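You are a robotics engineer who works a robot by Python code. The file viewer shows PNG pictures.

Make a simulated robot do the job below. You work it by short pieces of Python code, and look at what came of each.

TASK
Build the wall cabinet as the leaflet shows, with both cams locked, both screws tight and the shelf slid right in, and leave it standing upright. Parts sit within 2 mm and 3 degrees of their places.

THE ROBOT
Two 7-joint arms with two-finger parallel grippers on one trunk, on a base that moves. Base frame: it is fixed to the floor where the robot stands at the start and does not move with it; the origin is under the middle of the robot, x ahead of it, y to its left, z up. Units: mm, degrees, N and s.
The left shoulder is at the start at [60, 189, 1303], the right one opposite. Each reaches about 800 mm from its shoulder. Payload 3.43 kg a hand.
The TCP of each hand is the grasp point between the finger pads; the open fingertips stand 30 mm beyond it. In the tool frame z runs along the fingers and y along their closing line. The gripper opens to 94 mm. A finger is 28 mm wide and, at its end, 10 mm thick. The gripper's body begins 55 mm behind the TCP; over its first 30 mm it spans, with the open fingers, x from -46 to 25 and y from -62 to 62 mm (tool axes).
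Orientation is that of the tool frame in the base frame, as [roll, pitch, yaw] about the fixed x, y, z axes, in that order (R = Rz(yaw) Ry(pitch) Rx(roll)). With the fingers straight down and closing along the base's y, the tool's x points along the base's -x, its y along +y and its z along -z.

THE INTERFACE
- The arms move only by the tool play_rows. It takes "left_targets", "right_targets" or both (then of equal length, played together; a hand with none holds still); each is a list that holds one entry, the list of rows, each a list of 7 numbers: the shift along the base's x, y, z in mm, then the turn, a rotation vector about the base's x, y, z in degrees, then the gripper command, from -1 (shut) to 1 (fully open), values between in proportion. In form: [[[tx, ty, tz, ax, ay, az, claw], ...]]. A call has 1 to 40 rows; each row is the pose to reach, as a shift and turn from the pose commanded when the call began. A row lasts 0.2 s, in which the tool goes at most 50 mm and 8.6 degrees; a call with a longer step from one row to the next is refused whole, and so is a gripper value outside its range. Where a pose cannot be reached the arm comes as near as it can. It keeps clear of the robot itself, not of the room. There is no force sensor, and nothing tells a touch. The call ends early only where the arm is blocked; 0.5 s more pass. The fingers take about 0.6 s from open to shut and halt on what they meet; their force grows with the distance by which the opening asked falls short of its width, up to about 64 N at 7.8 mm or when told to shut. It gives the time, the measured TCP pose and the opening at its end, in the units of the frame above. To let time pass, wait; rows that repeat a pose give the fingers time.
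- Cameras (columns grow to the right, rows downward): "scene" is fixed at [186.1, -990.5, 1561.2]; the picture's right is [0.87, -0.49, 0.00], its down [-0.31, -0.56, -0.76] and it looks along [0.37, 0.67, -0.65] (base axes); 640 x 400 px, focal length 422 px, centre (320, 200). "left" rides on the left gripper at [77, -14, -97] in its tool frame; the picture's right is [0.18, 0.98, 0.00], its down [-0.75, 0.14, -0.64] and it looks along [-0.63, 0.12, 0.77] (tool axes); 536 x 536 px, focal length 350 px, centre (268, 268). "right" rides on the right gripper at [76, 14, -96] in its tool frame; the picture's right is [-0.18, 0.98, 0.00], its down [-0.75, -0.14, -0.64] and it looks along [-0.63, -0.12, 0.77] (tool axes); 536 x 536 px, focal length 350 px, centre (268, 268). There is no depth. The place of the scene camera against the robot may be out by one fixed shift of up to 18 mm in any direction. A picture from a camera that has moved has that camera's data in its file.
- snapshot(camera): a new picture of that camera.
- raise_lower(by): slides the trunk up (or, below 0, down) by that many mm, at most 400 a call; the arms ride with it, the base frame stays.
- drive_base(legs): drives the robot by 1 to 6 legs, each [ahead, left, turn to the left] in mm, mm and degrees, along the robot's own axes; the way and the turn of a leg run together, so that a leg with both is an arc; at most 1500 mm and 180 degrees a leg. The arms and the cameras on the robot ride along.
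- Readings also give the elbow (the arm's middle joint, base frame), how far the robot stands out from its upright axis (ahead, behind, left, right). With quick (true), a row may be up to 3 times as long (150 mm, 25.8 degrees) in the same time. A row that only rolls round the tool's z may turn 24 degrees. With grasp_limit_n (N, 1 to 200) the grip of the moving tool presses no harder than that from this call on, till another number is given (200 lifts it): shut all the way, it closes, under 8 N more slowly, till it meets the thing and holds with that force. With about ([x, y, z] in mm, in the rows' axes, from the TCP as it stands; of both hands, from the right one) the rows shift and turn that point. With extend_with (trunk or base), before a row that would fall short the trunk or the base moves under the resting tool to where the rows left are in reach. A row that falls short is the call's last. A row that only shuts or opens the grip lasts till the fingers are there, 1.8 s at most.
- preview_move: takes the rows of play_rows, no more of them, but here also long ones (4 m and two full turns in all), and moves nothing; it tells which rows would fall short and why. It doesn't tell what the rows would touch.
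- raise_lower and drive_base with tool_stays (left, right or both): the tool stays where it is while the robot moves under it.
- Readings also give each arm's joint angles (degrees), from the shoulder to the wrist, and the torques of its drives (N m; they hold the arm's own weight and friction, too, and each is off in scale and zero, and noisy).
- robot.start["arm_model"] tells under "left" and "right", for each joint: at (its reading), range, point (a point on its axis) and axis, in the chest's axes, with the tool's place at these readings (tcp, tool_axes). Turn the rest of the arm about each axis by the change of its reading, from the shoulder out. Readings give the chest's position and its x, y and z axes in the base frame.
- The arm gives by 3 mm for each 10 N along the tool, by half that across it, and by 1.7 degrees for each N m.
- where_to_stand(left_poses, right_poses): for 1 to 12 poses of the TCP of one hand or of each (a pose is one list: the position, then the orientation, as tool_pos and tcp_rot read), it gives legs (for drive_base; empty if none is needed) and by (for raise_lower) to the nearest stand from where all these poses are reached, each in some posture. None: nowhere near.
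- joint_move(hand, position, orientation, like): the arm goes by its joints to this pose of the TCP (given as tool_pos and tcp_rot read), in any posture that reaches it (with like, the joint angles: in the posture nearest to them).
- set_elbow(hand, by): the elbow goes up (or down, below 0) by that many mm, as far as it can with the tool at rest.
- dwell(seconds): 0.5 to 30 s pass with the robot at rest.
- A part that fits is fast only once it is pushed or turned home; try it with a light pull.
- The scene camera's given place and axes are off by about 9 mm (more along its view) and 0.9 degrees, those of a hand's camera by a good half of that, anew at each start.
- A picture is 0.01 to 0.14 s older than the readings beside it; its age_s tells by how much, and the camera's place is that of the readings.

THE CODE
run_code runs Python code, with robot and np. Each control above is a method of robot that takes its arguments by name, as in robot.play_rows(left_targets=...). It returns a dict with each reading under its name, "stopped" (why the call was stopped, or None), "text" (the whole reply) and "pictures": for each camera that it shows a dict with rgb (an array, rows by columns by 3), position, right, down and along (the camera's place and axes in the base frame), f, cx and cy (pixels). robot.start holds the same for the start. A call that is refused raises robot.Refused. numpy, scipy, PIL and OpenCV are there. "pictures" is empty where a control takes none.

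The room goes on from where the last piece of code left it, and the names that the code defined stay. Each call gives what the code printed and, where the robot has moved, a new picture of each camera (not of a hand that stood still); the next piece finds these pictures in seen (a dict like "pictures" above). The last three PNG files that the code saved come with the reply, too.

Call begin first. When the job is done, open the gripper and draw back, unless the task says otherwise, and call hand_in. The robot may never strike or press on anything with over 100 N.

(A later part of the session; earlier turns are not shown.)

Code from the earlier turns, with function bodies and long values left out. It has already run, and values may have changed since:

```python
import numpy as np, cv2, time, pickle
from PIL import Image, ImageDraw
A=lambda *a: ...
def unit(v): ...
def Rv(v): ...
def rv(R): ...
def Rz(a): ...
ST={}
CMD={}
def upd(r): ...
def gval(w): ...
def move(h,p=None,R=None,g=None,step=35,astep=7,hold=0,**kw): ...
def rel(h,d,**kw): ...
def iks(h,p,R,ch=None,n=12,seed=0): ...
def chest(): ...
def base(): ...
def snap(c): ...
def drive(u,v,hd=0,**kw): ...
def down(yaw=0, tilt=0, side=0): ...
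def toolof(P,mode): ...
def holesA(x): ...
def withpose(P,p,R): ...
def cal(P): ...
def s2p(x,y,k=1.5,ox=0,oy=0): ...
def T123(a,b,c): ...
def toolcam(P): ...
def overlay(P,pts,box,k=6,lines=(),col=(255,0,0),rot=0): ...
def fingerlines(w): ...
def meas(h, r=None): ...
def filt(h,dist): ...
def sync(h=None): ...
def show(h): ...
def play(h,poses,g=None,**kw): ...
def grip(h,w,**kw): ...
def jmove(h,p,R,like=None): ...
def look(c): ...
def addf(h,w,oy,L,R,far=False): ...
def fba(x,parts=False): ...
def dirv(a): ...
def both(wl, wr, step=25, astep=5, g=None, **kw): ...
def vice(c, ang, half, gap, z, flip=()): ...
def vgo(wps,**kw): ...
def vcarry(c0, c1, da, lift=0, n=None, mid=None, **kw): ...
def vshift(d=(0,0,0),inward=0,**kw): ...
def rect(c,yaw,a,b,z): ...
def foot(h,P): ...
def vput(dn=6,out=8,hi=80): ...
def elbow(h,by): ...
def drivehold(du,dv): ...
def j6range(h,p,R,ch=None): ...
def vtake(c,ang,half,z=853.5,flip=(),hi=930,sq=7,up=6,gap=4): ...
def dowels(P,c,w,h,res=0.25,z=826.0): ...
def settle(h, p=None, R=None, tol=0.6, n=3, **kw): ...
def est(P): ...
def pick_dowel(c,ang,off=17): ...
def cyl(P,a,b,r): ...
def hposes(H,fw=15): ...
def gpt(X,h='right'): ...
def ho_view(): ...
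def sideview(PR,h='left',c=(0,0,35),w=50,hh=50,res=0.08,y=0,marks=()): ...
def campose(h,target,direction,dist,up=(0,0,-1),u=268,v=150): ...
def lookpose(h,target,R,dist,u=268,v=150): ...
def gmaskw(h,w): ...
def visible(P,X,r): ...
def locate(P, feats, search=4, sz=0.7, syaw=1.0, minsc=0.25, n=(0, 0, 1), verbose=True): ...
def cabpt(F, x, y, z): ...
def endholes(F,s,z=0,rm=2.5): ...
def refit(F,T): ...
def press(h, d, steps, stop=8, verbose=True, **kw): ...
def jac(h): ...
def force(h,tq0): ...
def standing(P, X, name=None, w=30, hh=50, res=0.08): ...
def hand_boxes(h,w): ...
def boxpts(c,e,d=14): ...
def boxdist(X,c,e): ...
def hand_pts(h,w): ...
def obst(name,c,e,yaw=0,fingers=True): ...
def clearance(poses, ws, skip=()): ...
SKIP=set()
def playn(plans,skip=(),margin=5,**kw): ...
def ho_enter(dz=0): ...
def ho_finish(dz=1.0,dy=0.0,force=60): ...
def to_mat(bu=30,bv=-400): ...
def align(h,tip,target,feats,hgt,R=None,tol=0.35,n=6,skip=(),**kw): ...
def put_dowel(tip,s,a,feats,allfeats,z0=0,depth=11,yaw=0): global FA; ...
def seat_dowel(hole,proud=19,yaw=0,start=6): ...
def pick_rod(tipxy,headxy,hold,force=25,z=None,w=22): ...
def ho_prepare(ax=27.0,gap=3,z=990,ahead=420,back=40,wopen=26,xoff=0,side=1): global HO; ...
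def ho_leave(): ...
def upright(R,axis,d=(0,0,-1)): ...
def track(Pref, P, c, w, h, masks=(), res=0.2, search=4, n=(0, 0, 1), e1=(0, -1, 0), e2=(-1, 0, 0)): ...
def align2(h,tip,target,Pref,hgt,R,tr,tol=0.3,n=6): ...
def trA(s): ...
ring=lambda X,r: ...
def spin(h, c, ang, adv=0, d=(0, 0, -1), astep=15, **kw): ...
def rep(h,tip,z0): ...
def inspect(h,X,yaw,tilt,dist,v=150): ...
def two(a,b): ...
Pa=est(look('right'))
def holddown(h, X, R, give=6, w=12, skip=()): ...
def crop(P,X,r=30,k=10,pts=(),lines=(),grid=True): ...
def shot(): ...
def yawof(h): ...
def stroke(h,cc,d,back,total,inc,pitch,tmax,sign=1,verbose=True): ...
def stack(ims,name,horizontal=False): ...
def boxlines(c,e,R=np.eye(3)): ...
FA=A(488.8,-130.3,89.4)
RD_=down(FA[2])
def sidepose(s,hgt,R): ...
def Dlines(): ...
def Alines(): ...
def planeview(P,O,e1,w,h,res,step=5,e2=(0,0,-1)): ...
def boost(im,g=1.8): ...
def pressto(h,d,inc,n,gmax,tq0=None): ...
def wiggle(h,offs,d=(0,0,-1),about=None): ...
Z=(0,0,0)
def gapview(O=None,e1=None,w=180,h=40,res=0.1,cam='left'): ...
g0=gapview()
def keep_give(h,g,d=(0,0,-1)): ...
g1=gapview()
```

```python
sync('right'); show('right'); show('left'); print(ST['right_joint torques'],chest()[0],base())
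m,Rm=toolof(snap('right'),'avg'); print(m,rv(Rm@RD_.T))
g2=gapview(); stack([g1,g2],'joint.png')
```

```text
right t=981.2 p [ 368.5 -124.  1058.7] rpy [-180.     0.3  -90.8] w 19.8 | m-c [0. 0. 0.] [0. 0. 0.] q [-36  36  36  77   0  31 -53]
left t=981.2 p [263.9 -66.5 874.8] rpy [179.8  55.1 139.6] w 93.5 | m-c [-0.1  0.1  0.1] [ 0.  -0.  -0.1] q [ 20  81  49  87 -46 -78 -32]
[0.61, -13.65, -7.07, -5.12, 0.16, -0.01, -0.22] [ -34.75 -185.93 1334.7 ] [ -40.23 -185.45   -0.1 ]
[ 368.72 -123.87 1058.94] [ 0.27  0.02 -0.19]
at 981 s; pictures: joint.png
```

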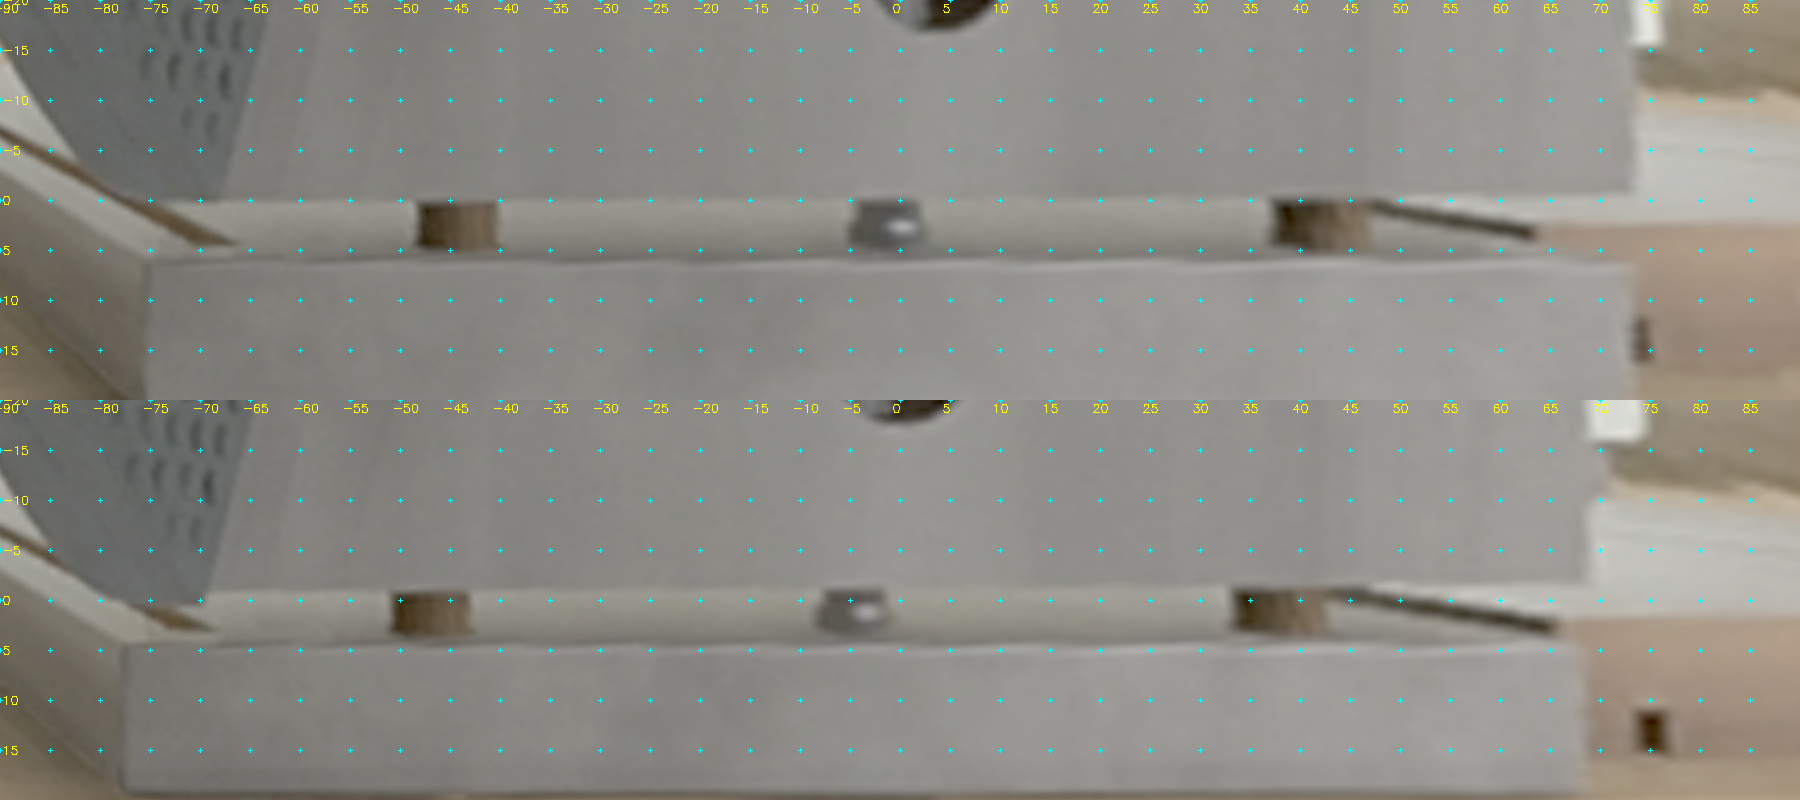

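```python
FA=A(FA[0]+6.0,FA[1],FA[2]); Jc=cabpt(FA,0,127,0)
move('right',A(368.6,-124.2,1058.5),RD_,quiet=True,free=False)
pressto('right',(0,0,-1),4,5,15)
wiggle('right',[(Z,(0.7,0,0)),(Z,(-0.7,0,0)),(Z,(0.7,0,0)),(Z,(-0.7,0,0)),(Z,Z)],about=Jc)
g3=gapview(); stack([g2,g3],'joint.png'); print(ST['right_joint torques'])
```

```text
pos 1058.3 give 3.8 w 19.8 lat [-1.3  0.6  0. ] 
  pos 1058.4 give 7.9 w 19.8 lat [-1.1  0.5  0. ] 
  pos 1058.3 give 11.8 w 19.8 lat [-1.1  0.5  0. ] 
  pos 1058.2 give 15.7 w 19.8 lat [-1.1  0.6  0. ] 
(0, 0, 0) (0.7, 0, 0) pos 1057.9 give 15.4 lat [-0.6  2.5  0. ] [-0.18  0.09  0.01]
(0, 0, 0) (-0.7, 0, 0) pos 1057.8 give 15.3 lat [-1.7 -1.4  0. ] [ 0.85 -0.09  0.06]
(0, 0, 0) (0.7, 0, 0) pos 1057.1 give 14.6 lat [-0.9  2.   0. ] [-0.17 -0.06 -0.01]
(0, 0, 0) (-0.7, 0, 0) pos 1057.6 give 15.1 lat [-1.4 -1.7  0. ] [ 0.98 -0.26  0.02]
(0, 0, 0) (0, 0, 0) pos 1057.6 give 15.1 lat [-1.3  0.6  0. ] [ 0.31 -0.12 -0.02]
[-0.68, 0.23, 0.41, 1.32, -0.03, -0.93, 0.14]
at 988 s; pictures: scene, left, joint.png
```

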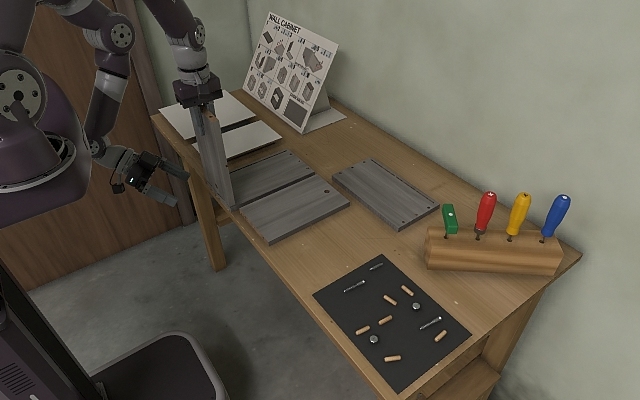

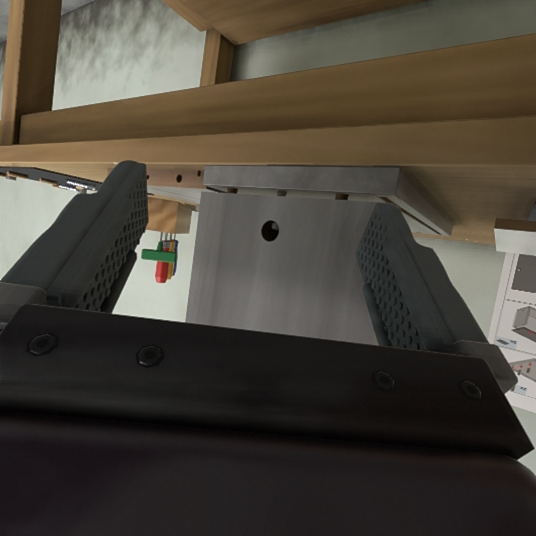

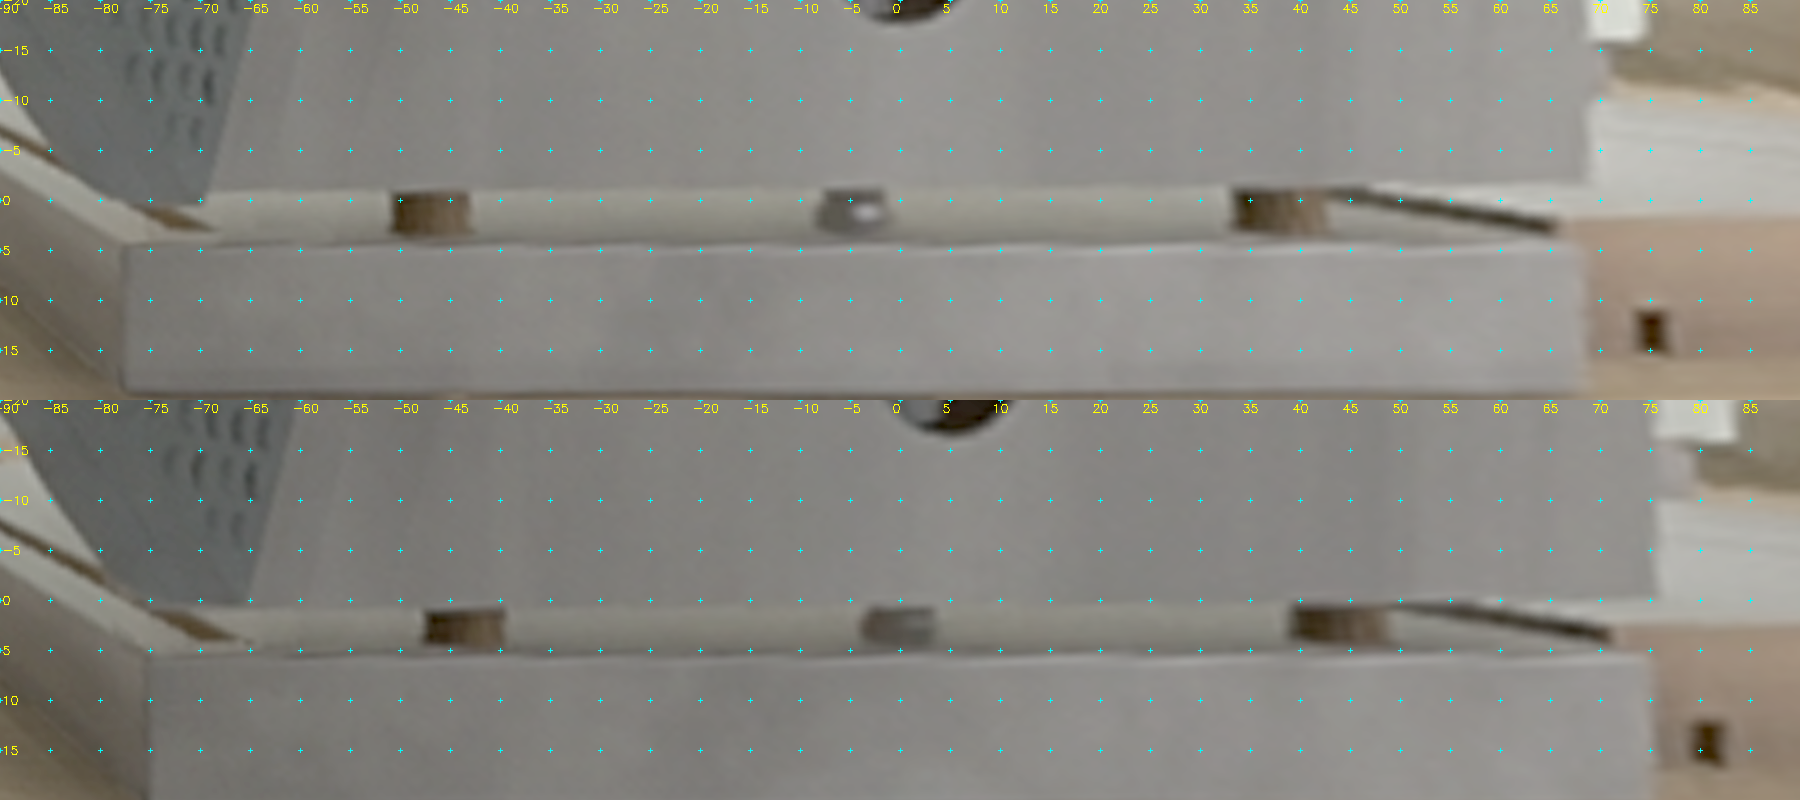

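```python
m,Rm=toolof(snap('right'),'avg'); move('right',A(m[0],m[1],m[2]-1),Rm,quiet=True,free=False,tol=40,step=5)
r=upd(robot.raise_lower(by=120,tool_stays='both')); print(r['stopped']); show('right'); show('left'); print(chest()[0],ST['right_elbow'],ST['right_joint torques'])
```

```text
None
right t=991.7 p [ 366.7 -122.3 1056.7] rpy [-179.9    0.3  -90.7] w 19.8 | m-c [-0.7  1.4  0.1] [-0.  -0.  -0.1] q [-37  42  32  78   1  27 -54]
left t=991.7 p [263.9 -66.5 874.8] rpy [179.8  55.1 139.6] w 93.5 | m-c [-0.1  0.1  0.1] [ 0.  -0.  -0.1] q [ 20  86  50  79 -47 -76 -30]
[ -37.05 -185.85 1360.3 ] [265.0, -188.6, 1488.1] [0.37, -12.36, -5.48, -3.39, 0.31, -0.33, -0.21]
at 992 s; pictures: scene
```

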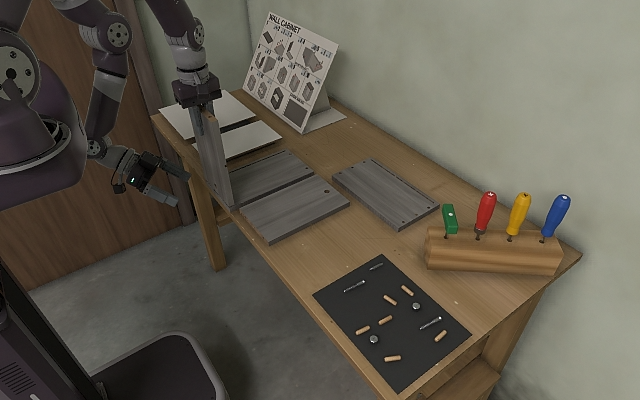

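```python
print(r['text'][:700])
sync('right')
def stifftest(h,steps,d=(0,0,-1)):
    d=unit(d); c0=CMD[h][0].copy(); t0=A(ST[h+'_joint torques']); J=jac(h)
    for s in steps:
        move(h,c0+d*s,quiet=True,free=False,tol=40,step=3)
        m,Rm=toolof(snap(h),'avg'); t=A(ST[h+'_joint torques'])
        print(s,'pos %.1f give %.1f'%(abs(m@d),(CMD[h][0]-m)@d),np.linalg.lstsq(J.T,t-t0,rcond=None)[0].round(1),(t-t0).round(1),'chest %.0f'%chest()[0][2])
stifftest('right',[5,10,15,18,20])
```

```text
time: 991.7
left_tool_pos: [272.2, -33.0, 873.2]
left_tcp_rot: [179.9, 55.1, 146.9]
left_grip_width: 93.5
left_joint angles: [19.7, 85.9, 49.7, 78.9, -46.7, -76.4, -30.3]
left_joint torques: [1.02, -8.15, -1.94, 1.03, -0.49, -0.85, 0.01]
left_elbow: [238.6, 111.6, 1234.9]
right_tool_pos: [376.4, -77.4, 1057.3]
right_tcp_rot: [180.0, 0.3, -83.4]
right_grip_width: 19.8
right_joint angles: [-36.6, 42.5, 32.3, 77.7, 0.7, 27.3, -53.8]
right_joint torques: [0.37, -12.36, -5.48, -3.39, 0.31, -0.33, -0.21]
right_elbow: [265.0, -188.6, 1488.1]
right hand out of reach, approached as far as the arm can: row 1
trunk travel left (down, up): [-933.0, 57.0]
robot x, y, heading: [-17.1, -189.2, 7.0]
stands 
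5 pos 1057.5 give 5.2 [ 1.  -0.3 -5.5 -0.1  0.1 -0. ] [ 0.4  2.5  1.2  1.1 -0.1 -0.1  0. ] chest 1362
10 pos 1057.5 give 10.2 [  3.1   2.8 -17.6  -0.6   0.6  -0. ] [-0.2  7.5  3.5  2.6  0.  -0.3  0. ] chest 1361
15 pos 1057.3 give 15.0 [  0.6   4.1 -25.9  -2.   -0.8  -0.4] [-0.9 11.5  5.9  4.7 -0.3 -0.4  0.4] chest 1362
18 pos 1057.2 give 17.9 [  1.6   4.  -32.6  -0.8   0.1  -0.1] [-0.9 14.4  7.   5.8  0.  -0.7  0.1] chest 1362
20 pos 1057.6 give 20.3 [  2.7   5.7 -36.9  -2.2  -0.4  -0.4] [-0.9 16.2  7.7  6.3 -0.3 -0.8  0.4] chest 1362
at 995 s; pictures: scene
```

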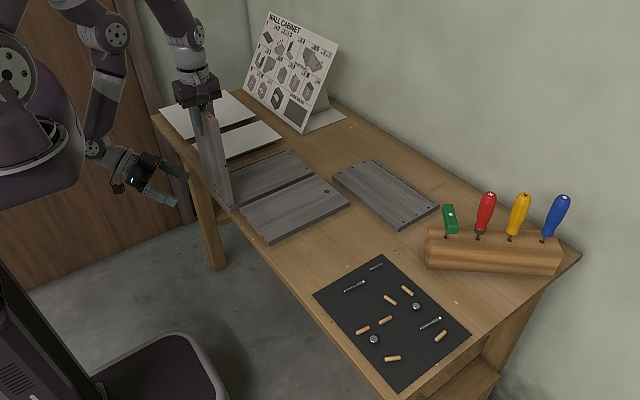

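```python
def walk(h,about,axis,amp,n,give,p0,R0,d=(0,0,-1),bias=0):
    # rock about the axis through 'about' while keeping the give; p0,R0 = neutral pose (its height is measured anew)
    d=unit(d); axis=unit(axis)
    for i in range(n):
        m=toolof(snap(h),'avg')[0]; c=A(p0)+d*((m-A(p0))@d+give); out=[]
        for s in (1,-1):
            Q=Rv(axis*(s*amp+bias)); move(h,A(about)+Q@(c-A(about)),Q@R0,quiet=True,free=False,tol=40,step=6)
            m,Rm=toolof(snap(h),'avg'); out.append('%.1f rot %.2f lat %s'%(abs(m@d),rv(Rm@R0.T)@axis,((m-c)-d*((m-c)@d)).round(1)))
        print(i,' | '.join(out))
    move(h,c,R0,quiet=True,free=False,tol=40,step=6)
keep_give('right',17)
p0=CMD['right'][0].copy(); R0=CMD['right'][1].copy(); print(p0,rv(R0@RD_.T))
walk('right',Jc,(1,0,0),0.7,6,17,A(367.3,-123.5,0),R0)
g4=gapview(); stack([g3,g4],'joint.png')
```

```text
[ 363.95 -123.33 1040.56] [ 0.3 -0.   0.1]
0 1055.8 rot 0.57 lat [-0.9  1.2  0. ] | 1055.7 rot 0.40 lat [-1.   0.9  0. ]
1 1056.0 rot 0.64 lat [-0.8  0.2  0. ] | 1056.2 rot 0.32 lat [-0.6  2.6  0. ]
2 1055.3 rot 0.64 lat [-0.6  1.   0. ] | 1055.5 rot 0.35 lat [-0.8  1.4  0. ]
3 1055.0 rot 0.58 lat [-0.2  0.8  0. ] | 1055.1 rot 0.43 lat [-0.2  2.   0. ]
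4 1055.0 rot 0.61 lat [-0.2  1.7  0. ] | 1055.4 rot 0.31 lat [-0.2  2.7  0. ]
5 1054.2 rot 0.52 lat [0.3 1.6 0. ] | 1053.7 rot 0.38 lat [-0.6  1.6  0. ]
at 1003 s; pictures: scene, joint.png
```

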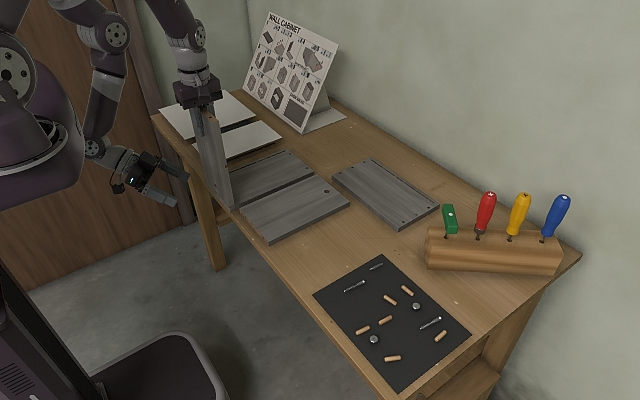

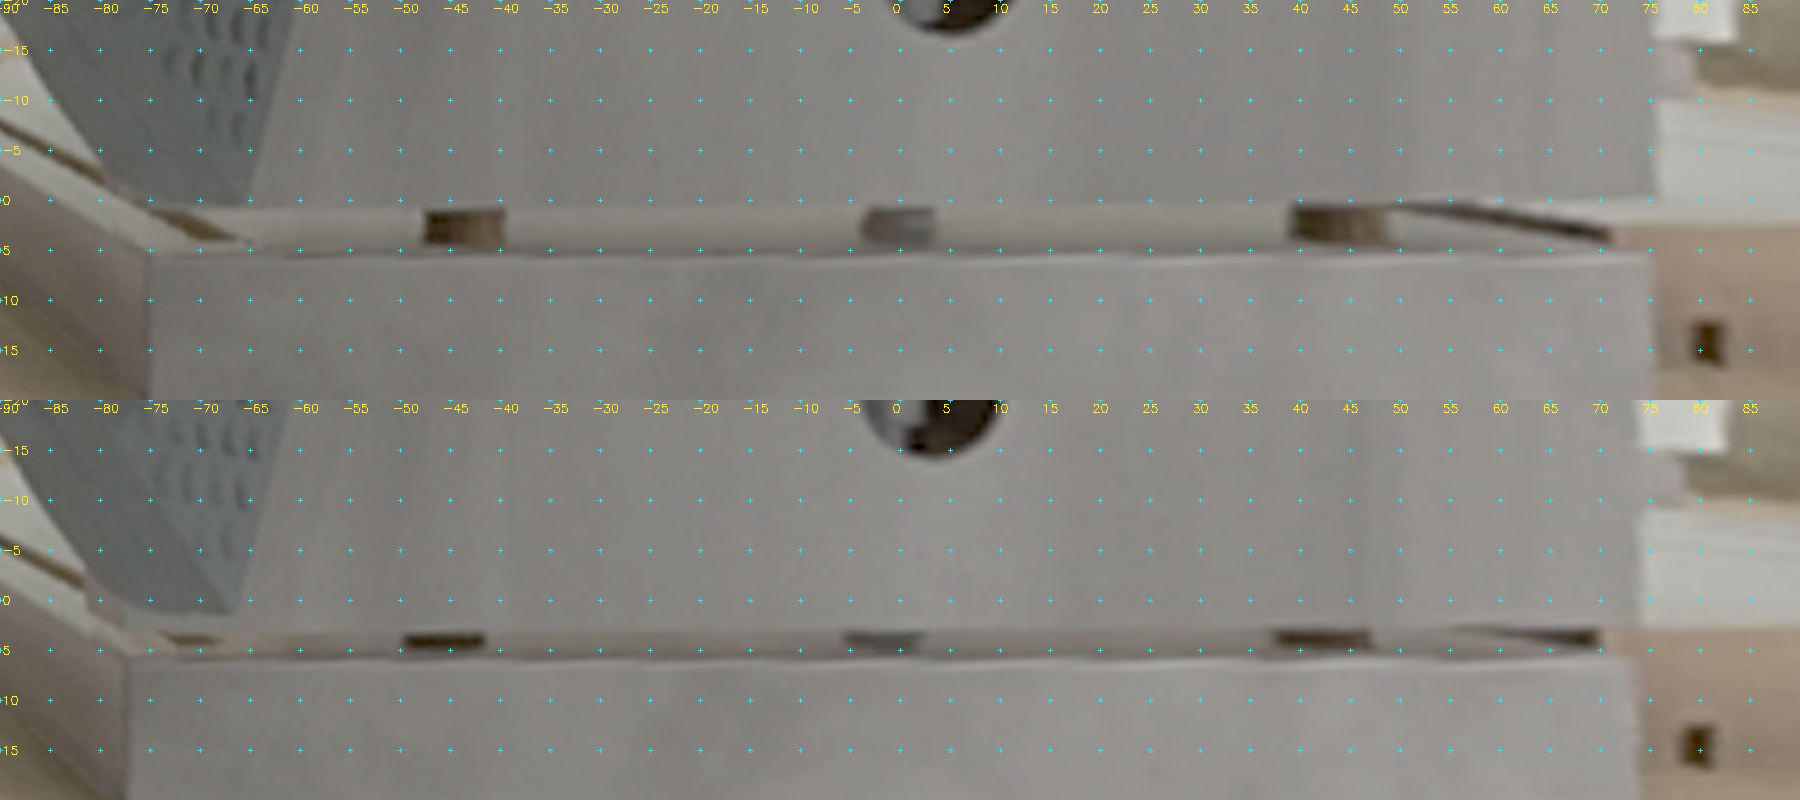

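```python
walk('right',Jc,(1,0,0),0.7,10,17,A(367.0,-122.5,0),R0,bias=0.1)
g5=gapview(); stack([g4,g5],'joint.png')
```

```text
0 1053.5 rot 0.56 lat [-0.3  0.2  0. ] | 1053.3 rot 0.39 lat [-0.1  0.7  0. ]
1 1053.8 rot 0.62 lat [-0.3  0.3  0. ] | 1052.9 rot 0.28 lat [-0.3  1.5  0. ]
2 1052.6 rot 0.57 lat [-0.2  0.6  0. ] | 1051.9 rot 0.38 lat [-0.6  0.4  0. ]
3 1051.9 rot 0.59 lat [-0.4  1.2  0. ] | 1052.4 rot 0.34 lat [0.1 1.9 0. ]
4 1052.8 rot 0.67 lat [0.  0.2 0. ] | 1052.7 rot 0.56 lat [-0.   0.6  0. ]
5 1052.6 rot 0.60 lat [0.1 0.5 0. ] | 1052.2 rot 0.51 lat [-0.3  0.2  0. ]
6 1052.2 rot 0.75 lat [-0.2  0.3  0. ] | 1051.7 rot 0.42 lat [0.4 0.9 0. ]
7 1051.5 rot 0.61 lat [-0.   0.9  0. ] | 1051.3 rot 0.51 lat [-0.2  1.1  0. ]
8 1051.2 rot 0.61 lat [0.1 1.1 0. ] | 1051.2 rot 0.57 lat [-0.2  1.2  0. ]
9 1051.6 rot 0.68 lat [-0.2  0.9  0. ] | 1051.5 rot 0.59 lat [-0.1  1.   0. ]
at 1015 s; pictures: scene, right, joint.png
```

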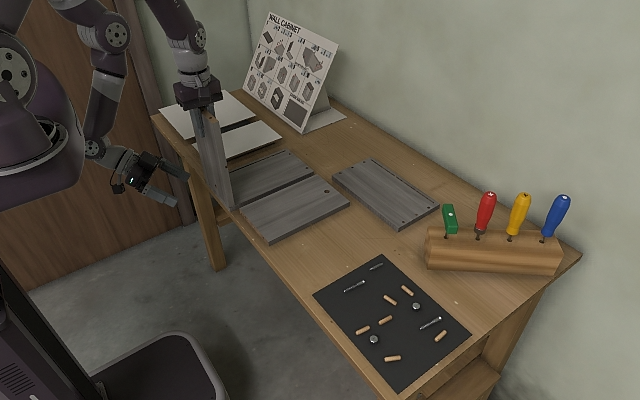

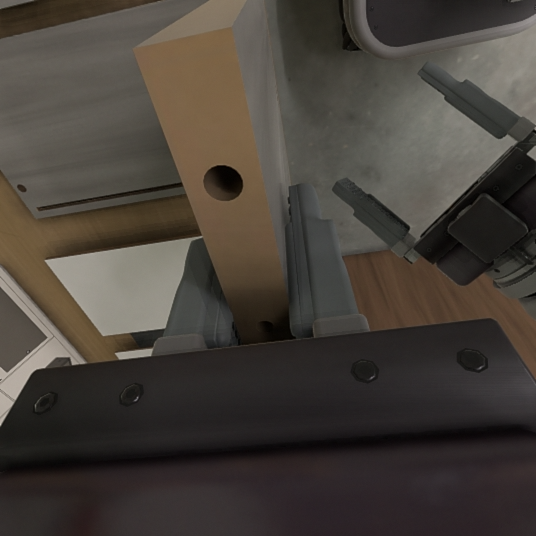

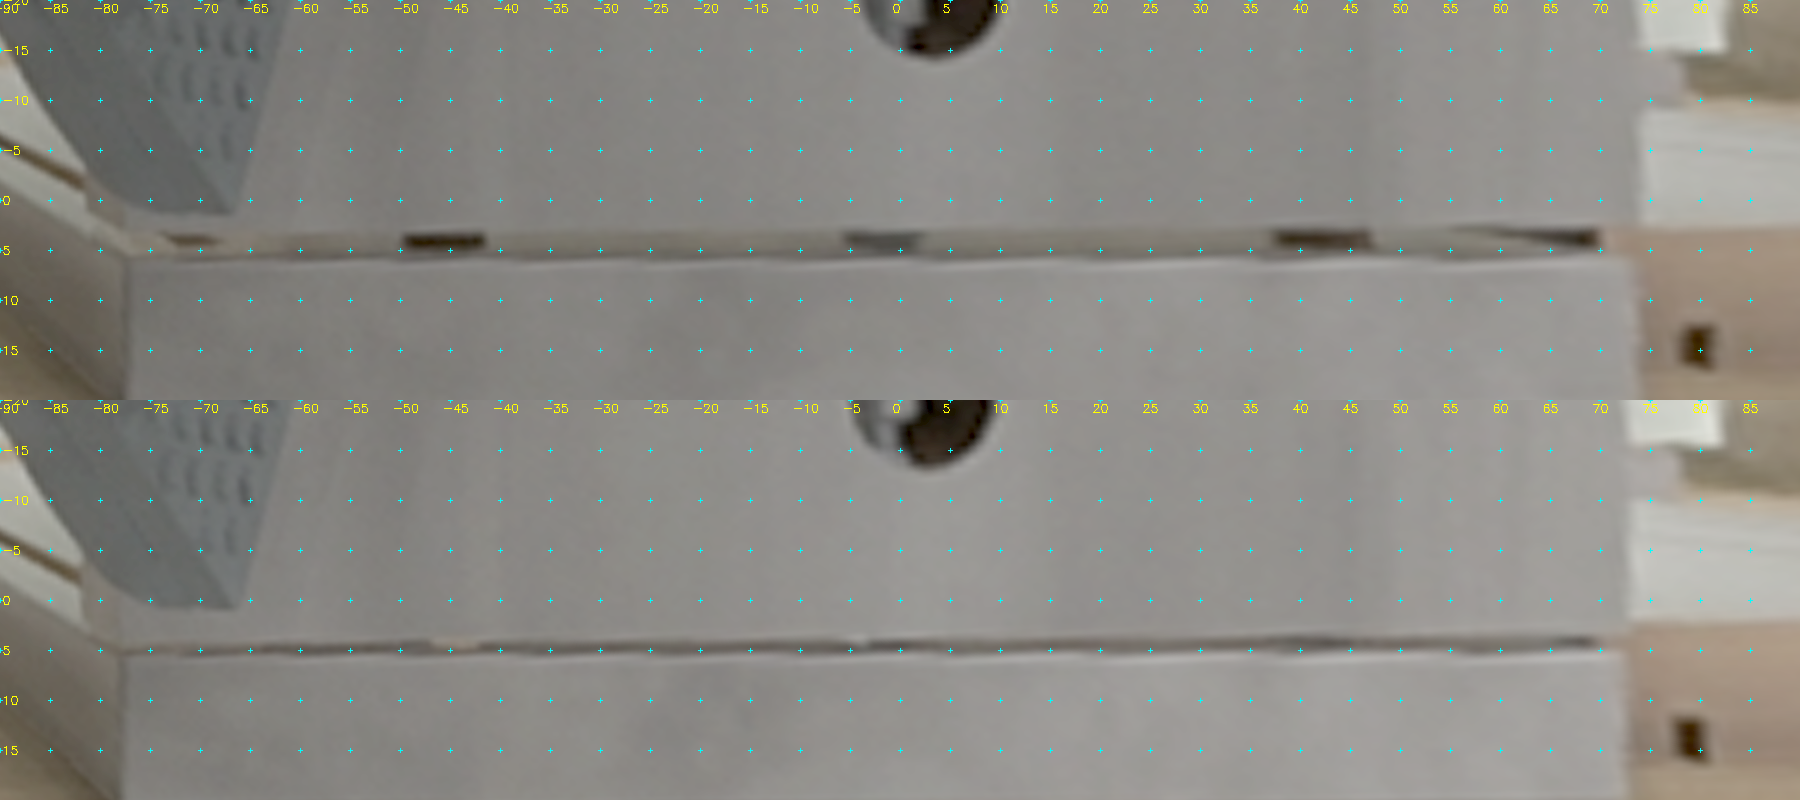

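```python
m,Rm=toolof(snap('right'),'avg'); print(m,rv(Rm@R0.T))
walk('right',Jc,(1,0,0),0.8,8,18,A(367.0,m[1],0),Rm,bias=0.15)
g6=gapview(); stack([g5,g6],'joint.png')
```

```text
[ 367.03 -121.61 1051.43] [ 0.57  0.19 -0.1 ]
0 1051.2 rot 0.30 lat [ 0.7 -0.   0. ] | 1051.0 rot 0.28 lat [0.7 0.5 0. ]
1 1050.4 rot 0.64 lat [0.4 0.2 0. ] | 1050.2 rot 0.49 lat [-0.1  0.2  0. ]
2 1050.3 rot 0.75 lat [-0.8  0.3  0. ] | 1049.7 rot 0.73 lat [-0.9  0.5  0. ]
3 1049.4 rot 0.84 lat [-0.6  0.4  0. ] | 1049.3 rot 0.75 lat [-0.7  0.5  0. ]
4 1049.7 rot 0.84 lat [-0.   0.4  0. ] | 1049.2 rot 0.71 lat [0.3 0.4 0. ]
5 1049.2 rot 0.82 lat [0.2 0.4 0. ] | 1049.2 rot 0.63 lat [0.4 0.4 0. ]
6 1049.0 rot 0.87 lat [-0.1  0.7  0. ] | 1049.3 rot 0.53 lat [-0.   0.4  0. ]
7 1049.0 rot 0.77 lat [-0.4  0.3  0. ] | 1048.0 rot 0.52 lat [-0.6  0.3  0. ]
at 1026 s; pictures: scene, joint.png
```

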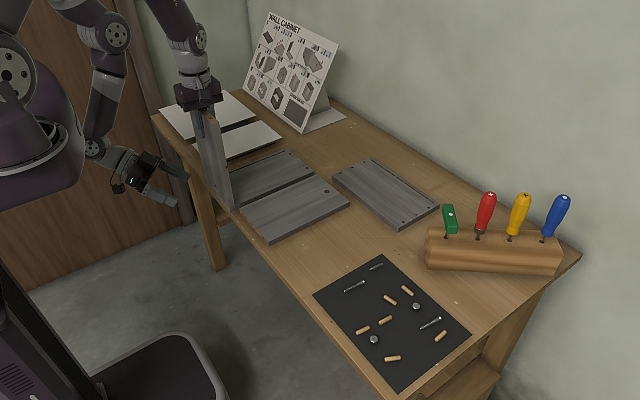

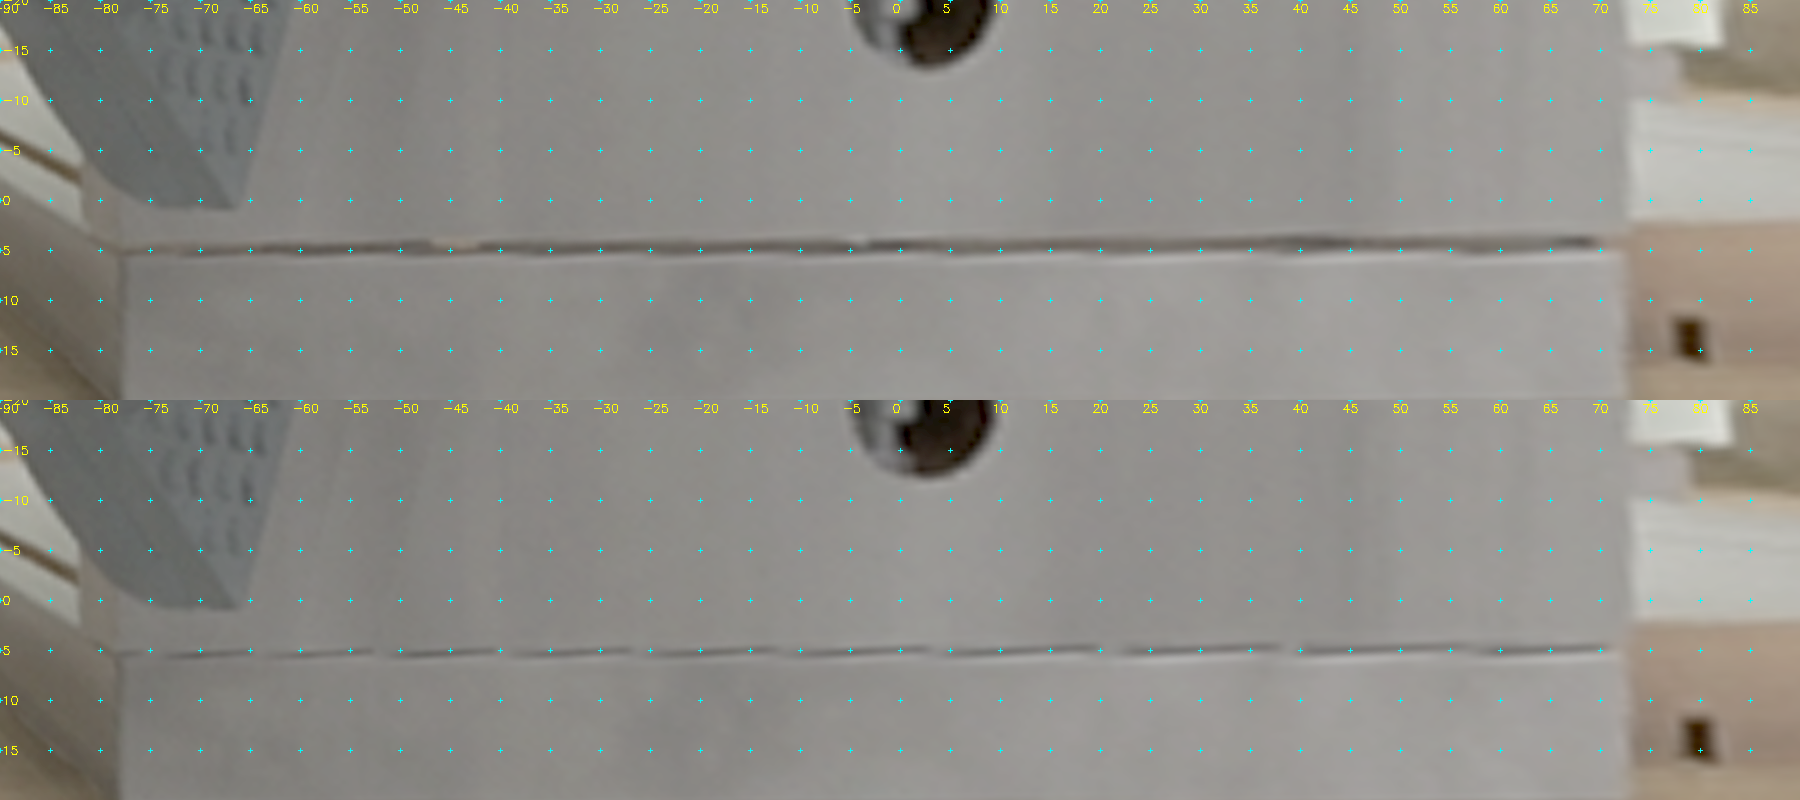

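```python
m,Rm=toolof(snap('right'),'avg')
walk('right',Jc,(1,0,0),0.8,6,18,A(367.0,m[1],0),Rm,bias=0.0)
m,Rm=toolof(snap('right'),'avg'); move('right',m-A(0,0,1),Rm,quiet=True,free=False,tol=40,step=5)
g7=gapview(); stack([g6,g7],'joint.png'); show('right')
```

```text
0 1048.4 rot 0.25 lat [ 0.4 -0.8  0. ] | 1047.3 rot 0.28 lat [0.6 1.4 0. ]
1 1048.1 rot 0.55 lat [0.9 2.7 0. ] | 1046.9 rot 0.35 lat [0.7 1.4 0. ]
2 1047.6 rot 0.58 lat [0.6 1.9 0. ] | 1047.5 rot 0.48 lat [0.6 2.1 0. ]
3 1048.0 rot 0.65 lat [0.9 1.5 0. ] | 1047.7 rot 0.44 lat [1.2 2.  0. ]
4 1047.5 rot 0.48 lat [1.4 2.  0. ] | 1047.4 rot 0.32 lat [1.1 2.1 0. ]
5 1046.9 rot 0.59 lat [1.6 1.8 0. ] | 1046.8 rot 0.42 lat [0.6 0.8 0. ]
right t=1035.1 p [ 368.  -120.2 1046.2] rpy [-180.     1.8  -90.6] w 19.9 | m-c [0.4 0.  0.9] [-0.  -0.1  0. ] q [-36  45  32  77   3  26 -57]
at 1036 s; pictures: scene, joint.png
```

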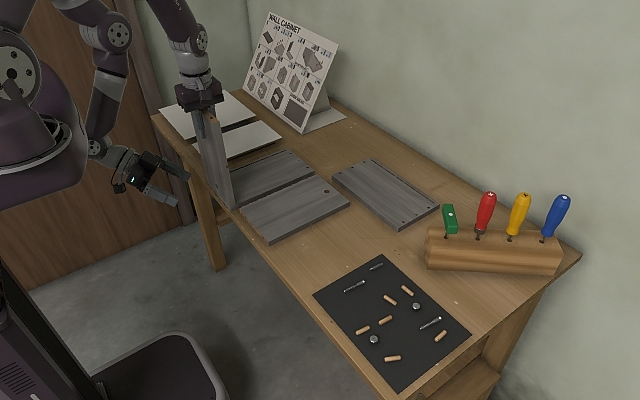

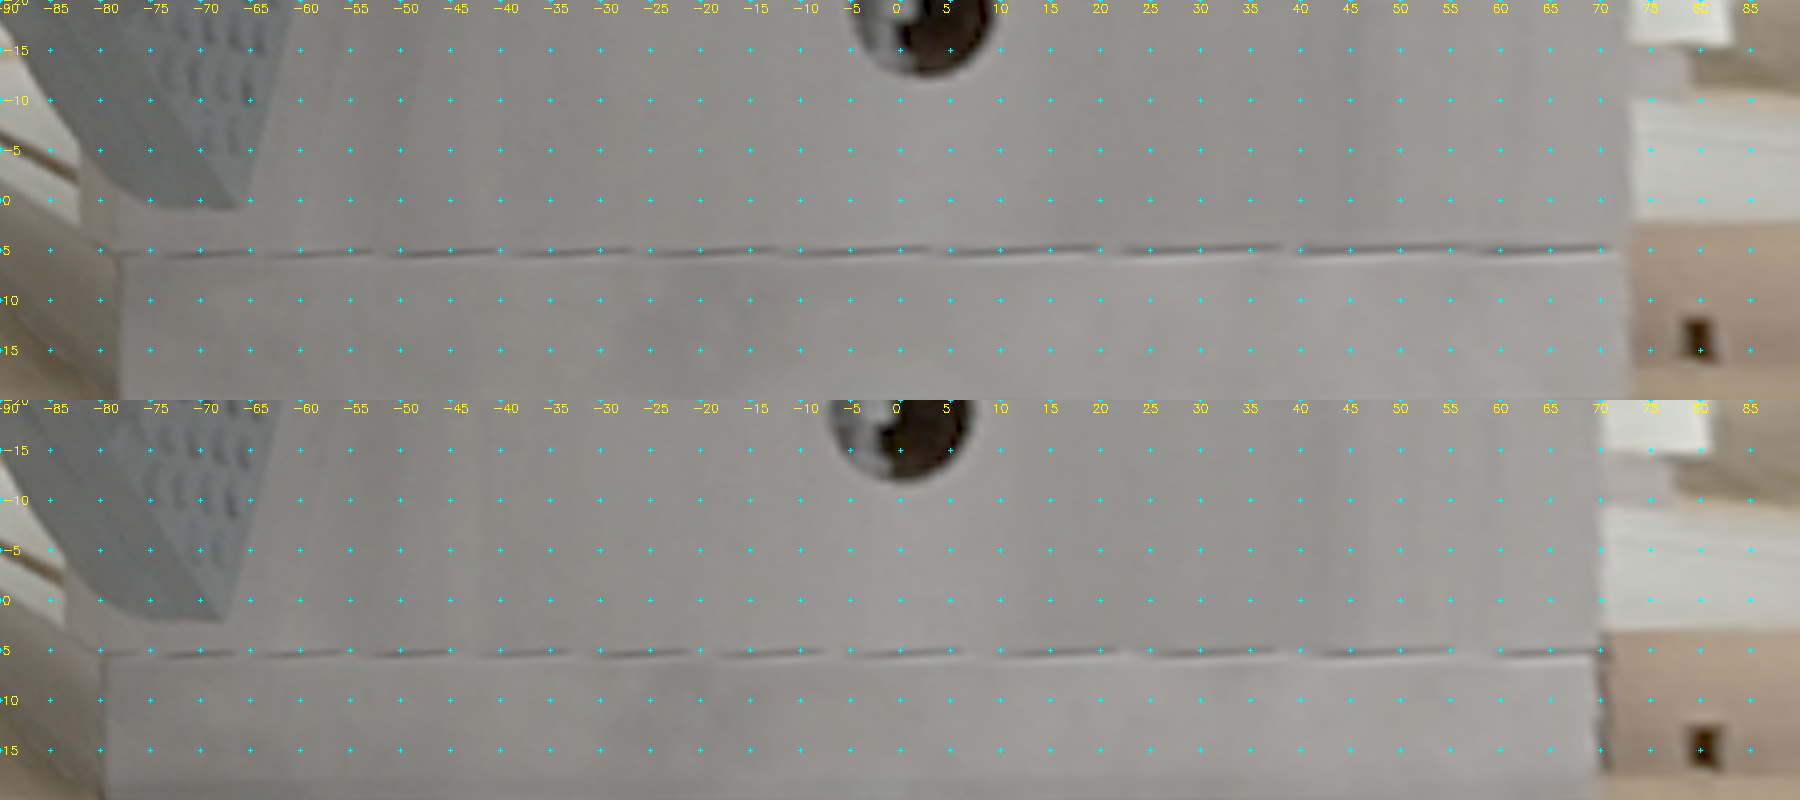

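```python
grip('right',50)
rel('right',[0,0,85],quiet=True,step=15)
move('right',CMD['right'][0]+A(-10,-20,25),down(89.4),quiet=True)
P1=est(settle('right',n=1))
PL=est(look('left'))
show('right')
print(r['text'][:0])
stack([Image.fromarray(P1['rgb'][::-1,::-1]),Image.fromarray(PL['rgb'][::-1,::-1])],'now.png',horizontal=True)
for h in ('left','right'): print([ (j['range']) for j in robot.start['arm_model'][h]['joints']] if 'joints' in robot.start['arm_model'][h] else robot.start['arm_model'][h].keys())
```

```text
right t=1039.1 p [ 357.7 -139.7 1156.2] rpy [180.    0.  -90.7] w 49.8 | m-c [ 0.2  0.1 -0. ] [-0.  0. -0.] q [-35  27  29  88   0  35 -54]

dict_keys(['at', 'range', 'point', 'axis', 'slides', 'tcp', 'tool_axes'])
dict_keys(['at', 'range', 'point', 'axis', 'slides', 'tcp', 'tool_axes'])
at 1039 s; pictures: scene, right, now.png
```

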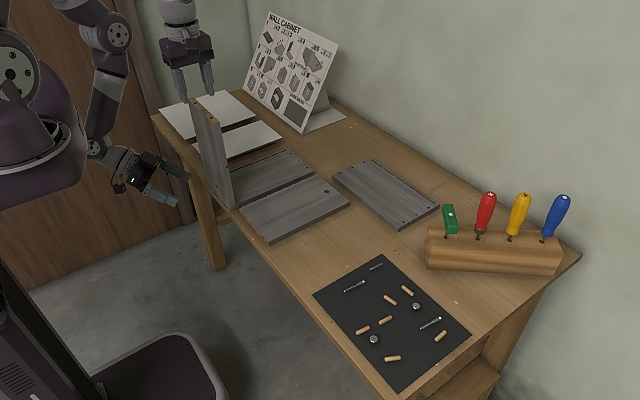

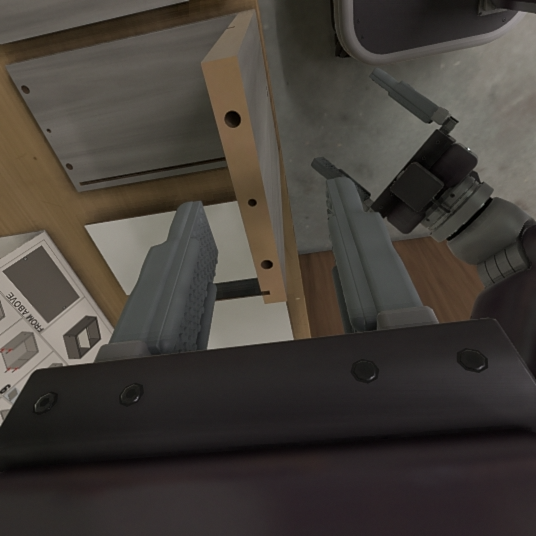

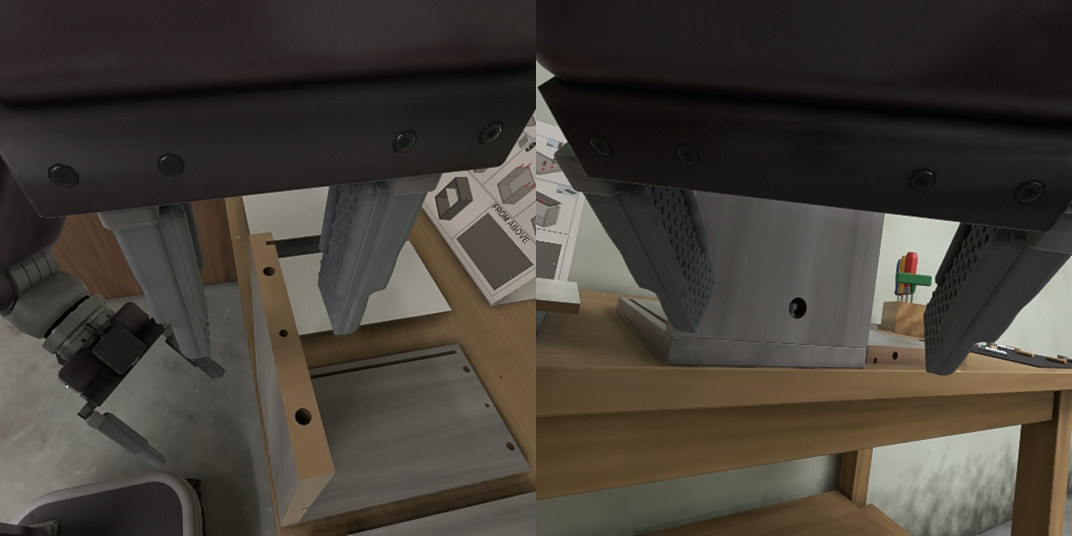

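```python
print(robot.start['arm_model']['right']['range'])
print(endholes(FA,1,250)[:2])
T=locate(P1,endholes(FA,1,250)+endholes(FA,-1,0),search=6); FA=refit(FA,T); print(FA)
def setcab():
    obst('A',cabpt(FA,5,0,-8),(75,135,8),FA[2]); obst('side',cabpt(FA,5,127,125),(75,8,125),FA[2])
setcab(); SKIP.clear()
Hc=cabpt(FA,0,135,24); print('cam hole',Hc)
ch0=chest(); print(ch0[0],ch0[1].round(2) if len(ch0)>1 else '')
def chest_at(u,v,hd,z):
    return (A(u,v,0)+Rz(hd)@A(4,0,z),Rz(hd)@ch0[1])
for name,b in [('cam',(-150,60,0,1230)),('cam',(-200,40,-15,1230)),('drv',(-270,60,0,1230)),('drv',(-270,50,-20,1230))]:
    ch=chest_at(*b); d=38 if name=='cam' else 158
    print(name,b,'R',[q.round(0) for q in iks('right',Hc-A(d,0,0),down(0,90),ch)][:3])
    for yaw,tilt in [(-90,35),(-60,45),(-90,45)]:
        R=down(yaw,tilt); X=cabpt(FA,40,50,0); print('    L',yaw,tilt,[q.round(0) for q in iks('left',X-R@A(14,0,30),R,ch)][:3])
```

```text
[[-129.0, 129.0], [-18.0, 155.0], [-26.0, 95.0], [2.0, 147.0], [-164.0, 164.0], [-115.0, 55.0], [-172.0, 172.0]]
[(array([ 367.34, -173.97, 1085.8 ]), 4), (array([ 367.81, -128.97, 1085.8 ]), 2.5)]
locate n=6 shift [ 0.91  2.29 -0.63] yaw 0.03 res px 0.23 sc [1.29, 1.15, 0.93, 0.6, 0.49, 0.52]
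[ 495.71 -128.01   89.43]
cam hole [ 360.71 -126.68  859.8 ]
[ -37.7  -186.97 1360.  ] [[ 1.  0.  0.]
 [-0.  1.  0.]
 [-0. -0.  1.]]
cam (-150, 60, 0, 1230) R [array([  -1.,   76.,   61.,   57.,    0., -104.,    0.])]
    L -90 35 []
    L -60 45 [array([ -24.,   75.,   29.,   36.,   89.,   24., -116.]), array([ -24.,   73.,   45.,   15., -107.,  -26.,   82.]), array([-24.,  83.,   6.,  56., -80., -25.,  51.])]
    L -90 45 []
cam (-200, 40, -15, 1230) R [array([-21.,  81.,  48.,  48.,   6., -87.,  -0.])]
    L -90 35 [array([  -3.,  107.,  -10.,   21., -140.,  -58.,   87.])]
    L -60 45 [array([  -4.,   71.,   35.,   38.,   90.,   27., -122.]), array([  -4.,   69.,   51.,   16., -104.,  -28.,   75.]), array([ -4.,  79.,  10.,  60., -78., -28.,  45.])]
    L -90 45 [array([   1.,  109.,   -9.,   20., -128.,  -59.,   77.])]
drv (-270, 60, 0, 1230) R [array([  -1.,   76.,   61.,   57.,    0., -104.,    0.])]
    L -90 35 []
    L -60 45 []
    L -90 45 []
drv (-270, 50, -20, 1230) R [array([-25.,  78.,  53.,  52.,   4., -93.,   0.])]
    L -90 35 []
    L -60 45 [array([  3.,  93.,   6.,  32.,  68.,  31., -98.]), array([   3.,   91.,   15.,   22., -117.,  -32.,   87.])]
    L -90 45 []
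at 1039 s; pictures: none, as the robot has not moved
```

```python
print([ (k,v) for k,v in ST.items() if 'stand' in k or 'travel' in k])
RNG=A(robot.start['arm_model']['right']['range'])
def marg(q): return float(np.minimum(q-RNG[:,0],RNG[:,1]-q).min())
import time; t_=time.time()
for b in [(-170,80,-35,1230),(-150,110,-45,1230),(-200,60,-30,1230),(-150,60,-35,1230)]:
    ch=chest_at(*b); print(b)
    for d in (38,158,200):
        print('    R',d,[q.round(0) for q in iks('right',Hc-A(d,0,0),down(0,90),ch,n=6)][:2])
    for yaw,tilt in [(-90,35),(-70,45)]:
        R=down(yaw,tilt); X=cabpt(FA,40,50,0); print('    L',yaw,tilt,[q.round(0) for q in iks('left',X-R@A(14,0,30),R,ch,n=6)][:3])
print(time.time()-t_)
```

```text
[('trunk travel left (down, up)', [-933.0, 57.0]), ('stands out', [450.0, 245.0, 334.0, 279.0])]
(-170, 80, -35, 1230)
    R 38 [array([-32.,  86.,  38.,  47.,  -3., -81.,   1.])]
    R 158 [array([ -31.,   77.,   57.,   58.,   -4., -102.,   -1.])]
    R 200 [array([ -30.,   76.,   62.,   60.,   -6., -108.,   -2.])]
    L -90 35 [array([  15.,   69.,   25.,   53.,   61.,   38., -122.]), array([  15.,   64.,   38.,   40., -123.,  -40.,   64.])]
    L -70 45 [array([ 16.,  72.,  11.,  79., -68., -36.,  22.]), array([ 16.,  52.,  72.,  19., -96., -33.,  56.]), array([  16.,   62.,   35.,   62.,  106.,   35., -150.])]
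(-150, 110, -45, 1230)
    R 38 [array([-36.,  89.,  33.,  46., -10., -79.,   2.])]
    R 158 [array([ -31.,   79.,   51.,   60.,  -14., -100.,   -2.])]
    R 200 [array([ -28.,   78.,   55.,   63.,  -18., -106.,   -5.])]
    L -90 35 [array([  24.,   60.,   36.,   57.,   70.,   34., -131.]), array([  24.,   54.,   53.,   40., -117.,  -37.,   58.])]
    L -70 45 [array([ 24.,  67.,  17.,  86., -58., -39.,  12.]), array([ 24.,  43.,  86.,  16., -91., -32.,  52.]), array([  24.,   55.,   44.,   65.,  116.,   36., -160.])]
(-200, 60, -30, 1230)
    R 38 [array([-31.,  88.,  37.,  44.,   1., -79.,  -0.])]
    R 158 [array([-32.,  77.,  57.,  55.,   2., -99.,   0.])]
    R 200 [array([ -32.,   75.,   63.,   57.,    2., -105.,    1.])]
    L -90 35 [array([  13.,   80.,   14.,   44.,   52.,   44., -112.]), array([  13.,   77.,   23.,   36., -130.,  -45.,   71.])]
    L -70 45 [array([  13.,   65.,   39.,   44.,   88.,   34., -132.]), array([  13.,   62.,   56.,   23., -102.,  -35.,   61.])]
(-150, 60, -35, 1230)
    R 38 [array([-36.,  84.,  43.,  48.,   1., -85.,   0.])]
    R 158 [array([ -36.,   76.,   61.,   57.,    1., -104.,    0.])]
    R 200 [array([ -36.,   75.,   67.,   59.,    1., -111.,    0.])]
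    L -90 35 [array([  17.,   62.,   32.,   57.,   66.,   36., -129.]), array([  17.,   57.,   48.,   41., -120.,  -39.,   58.])]
    L -70 45 [array([ 18.,  69.,  15.,  84., -64., -39.,  15.]), array([ 18.,  46.,  81.,  20., -93., -34.,  51.]), array([  18.,   57.,   41.,   65.,  110.,   36., -157.])]
17.005046844482422
at 1039 s; pictures: none, as the robot has not moved
```

```python
move('left',A(215,20,900),down(-30,50),quiet=True)
move('left',A(230,60,1130),down(-10,50),g=gval(12),quiet=True)
move('right',A(380,-340,1130),down(60),quiet=True)
show('left'); show('right')
drive(-30,-520,0)
CAM1=A(406.8,-704,834.5)
move('right',A(400,-715,950),down(105),g=gval(40),quiet=True)
Pa=inspect('right',CAM1,105,15,160,v=150); show('right')
stack([crop(Pa,CAM1,r=35,k=10,grid=False).rotate(180),Image.fromarray(Pa['rgb'][::-1,::-1])],'cam.png',horizontal=True)
```

```text
PREVIEW left hand would fall short: row 7 (row 7: the arm would meet the robot's body; short by 23.0 mm and 2.0 degrees; the last pose is in reach with the trunk moved by 50.0 mm; with extend_with the robot looks for a place from which the rows are in reach)
Traceback (most recent call last):
  File "code124", line 3, in <module>
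    move('left',A(230,60,1130),down(-10,50),g=gval(12),quiet=True)
    ~~~~^^^^^^^^^^^^^^^^^^^^^^^^^^^^^^^^^^^^^^^^^^^^^^^^^^^^^^^^^^
Stop: preview
at 1040 s; pictures: scene, left
```

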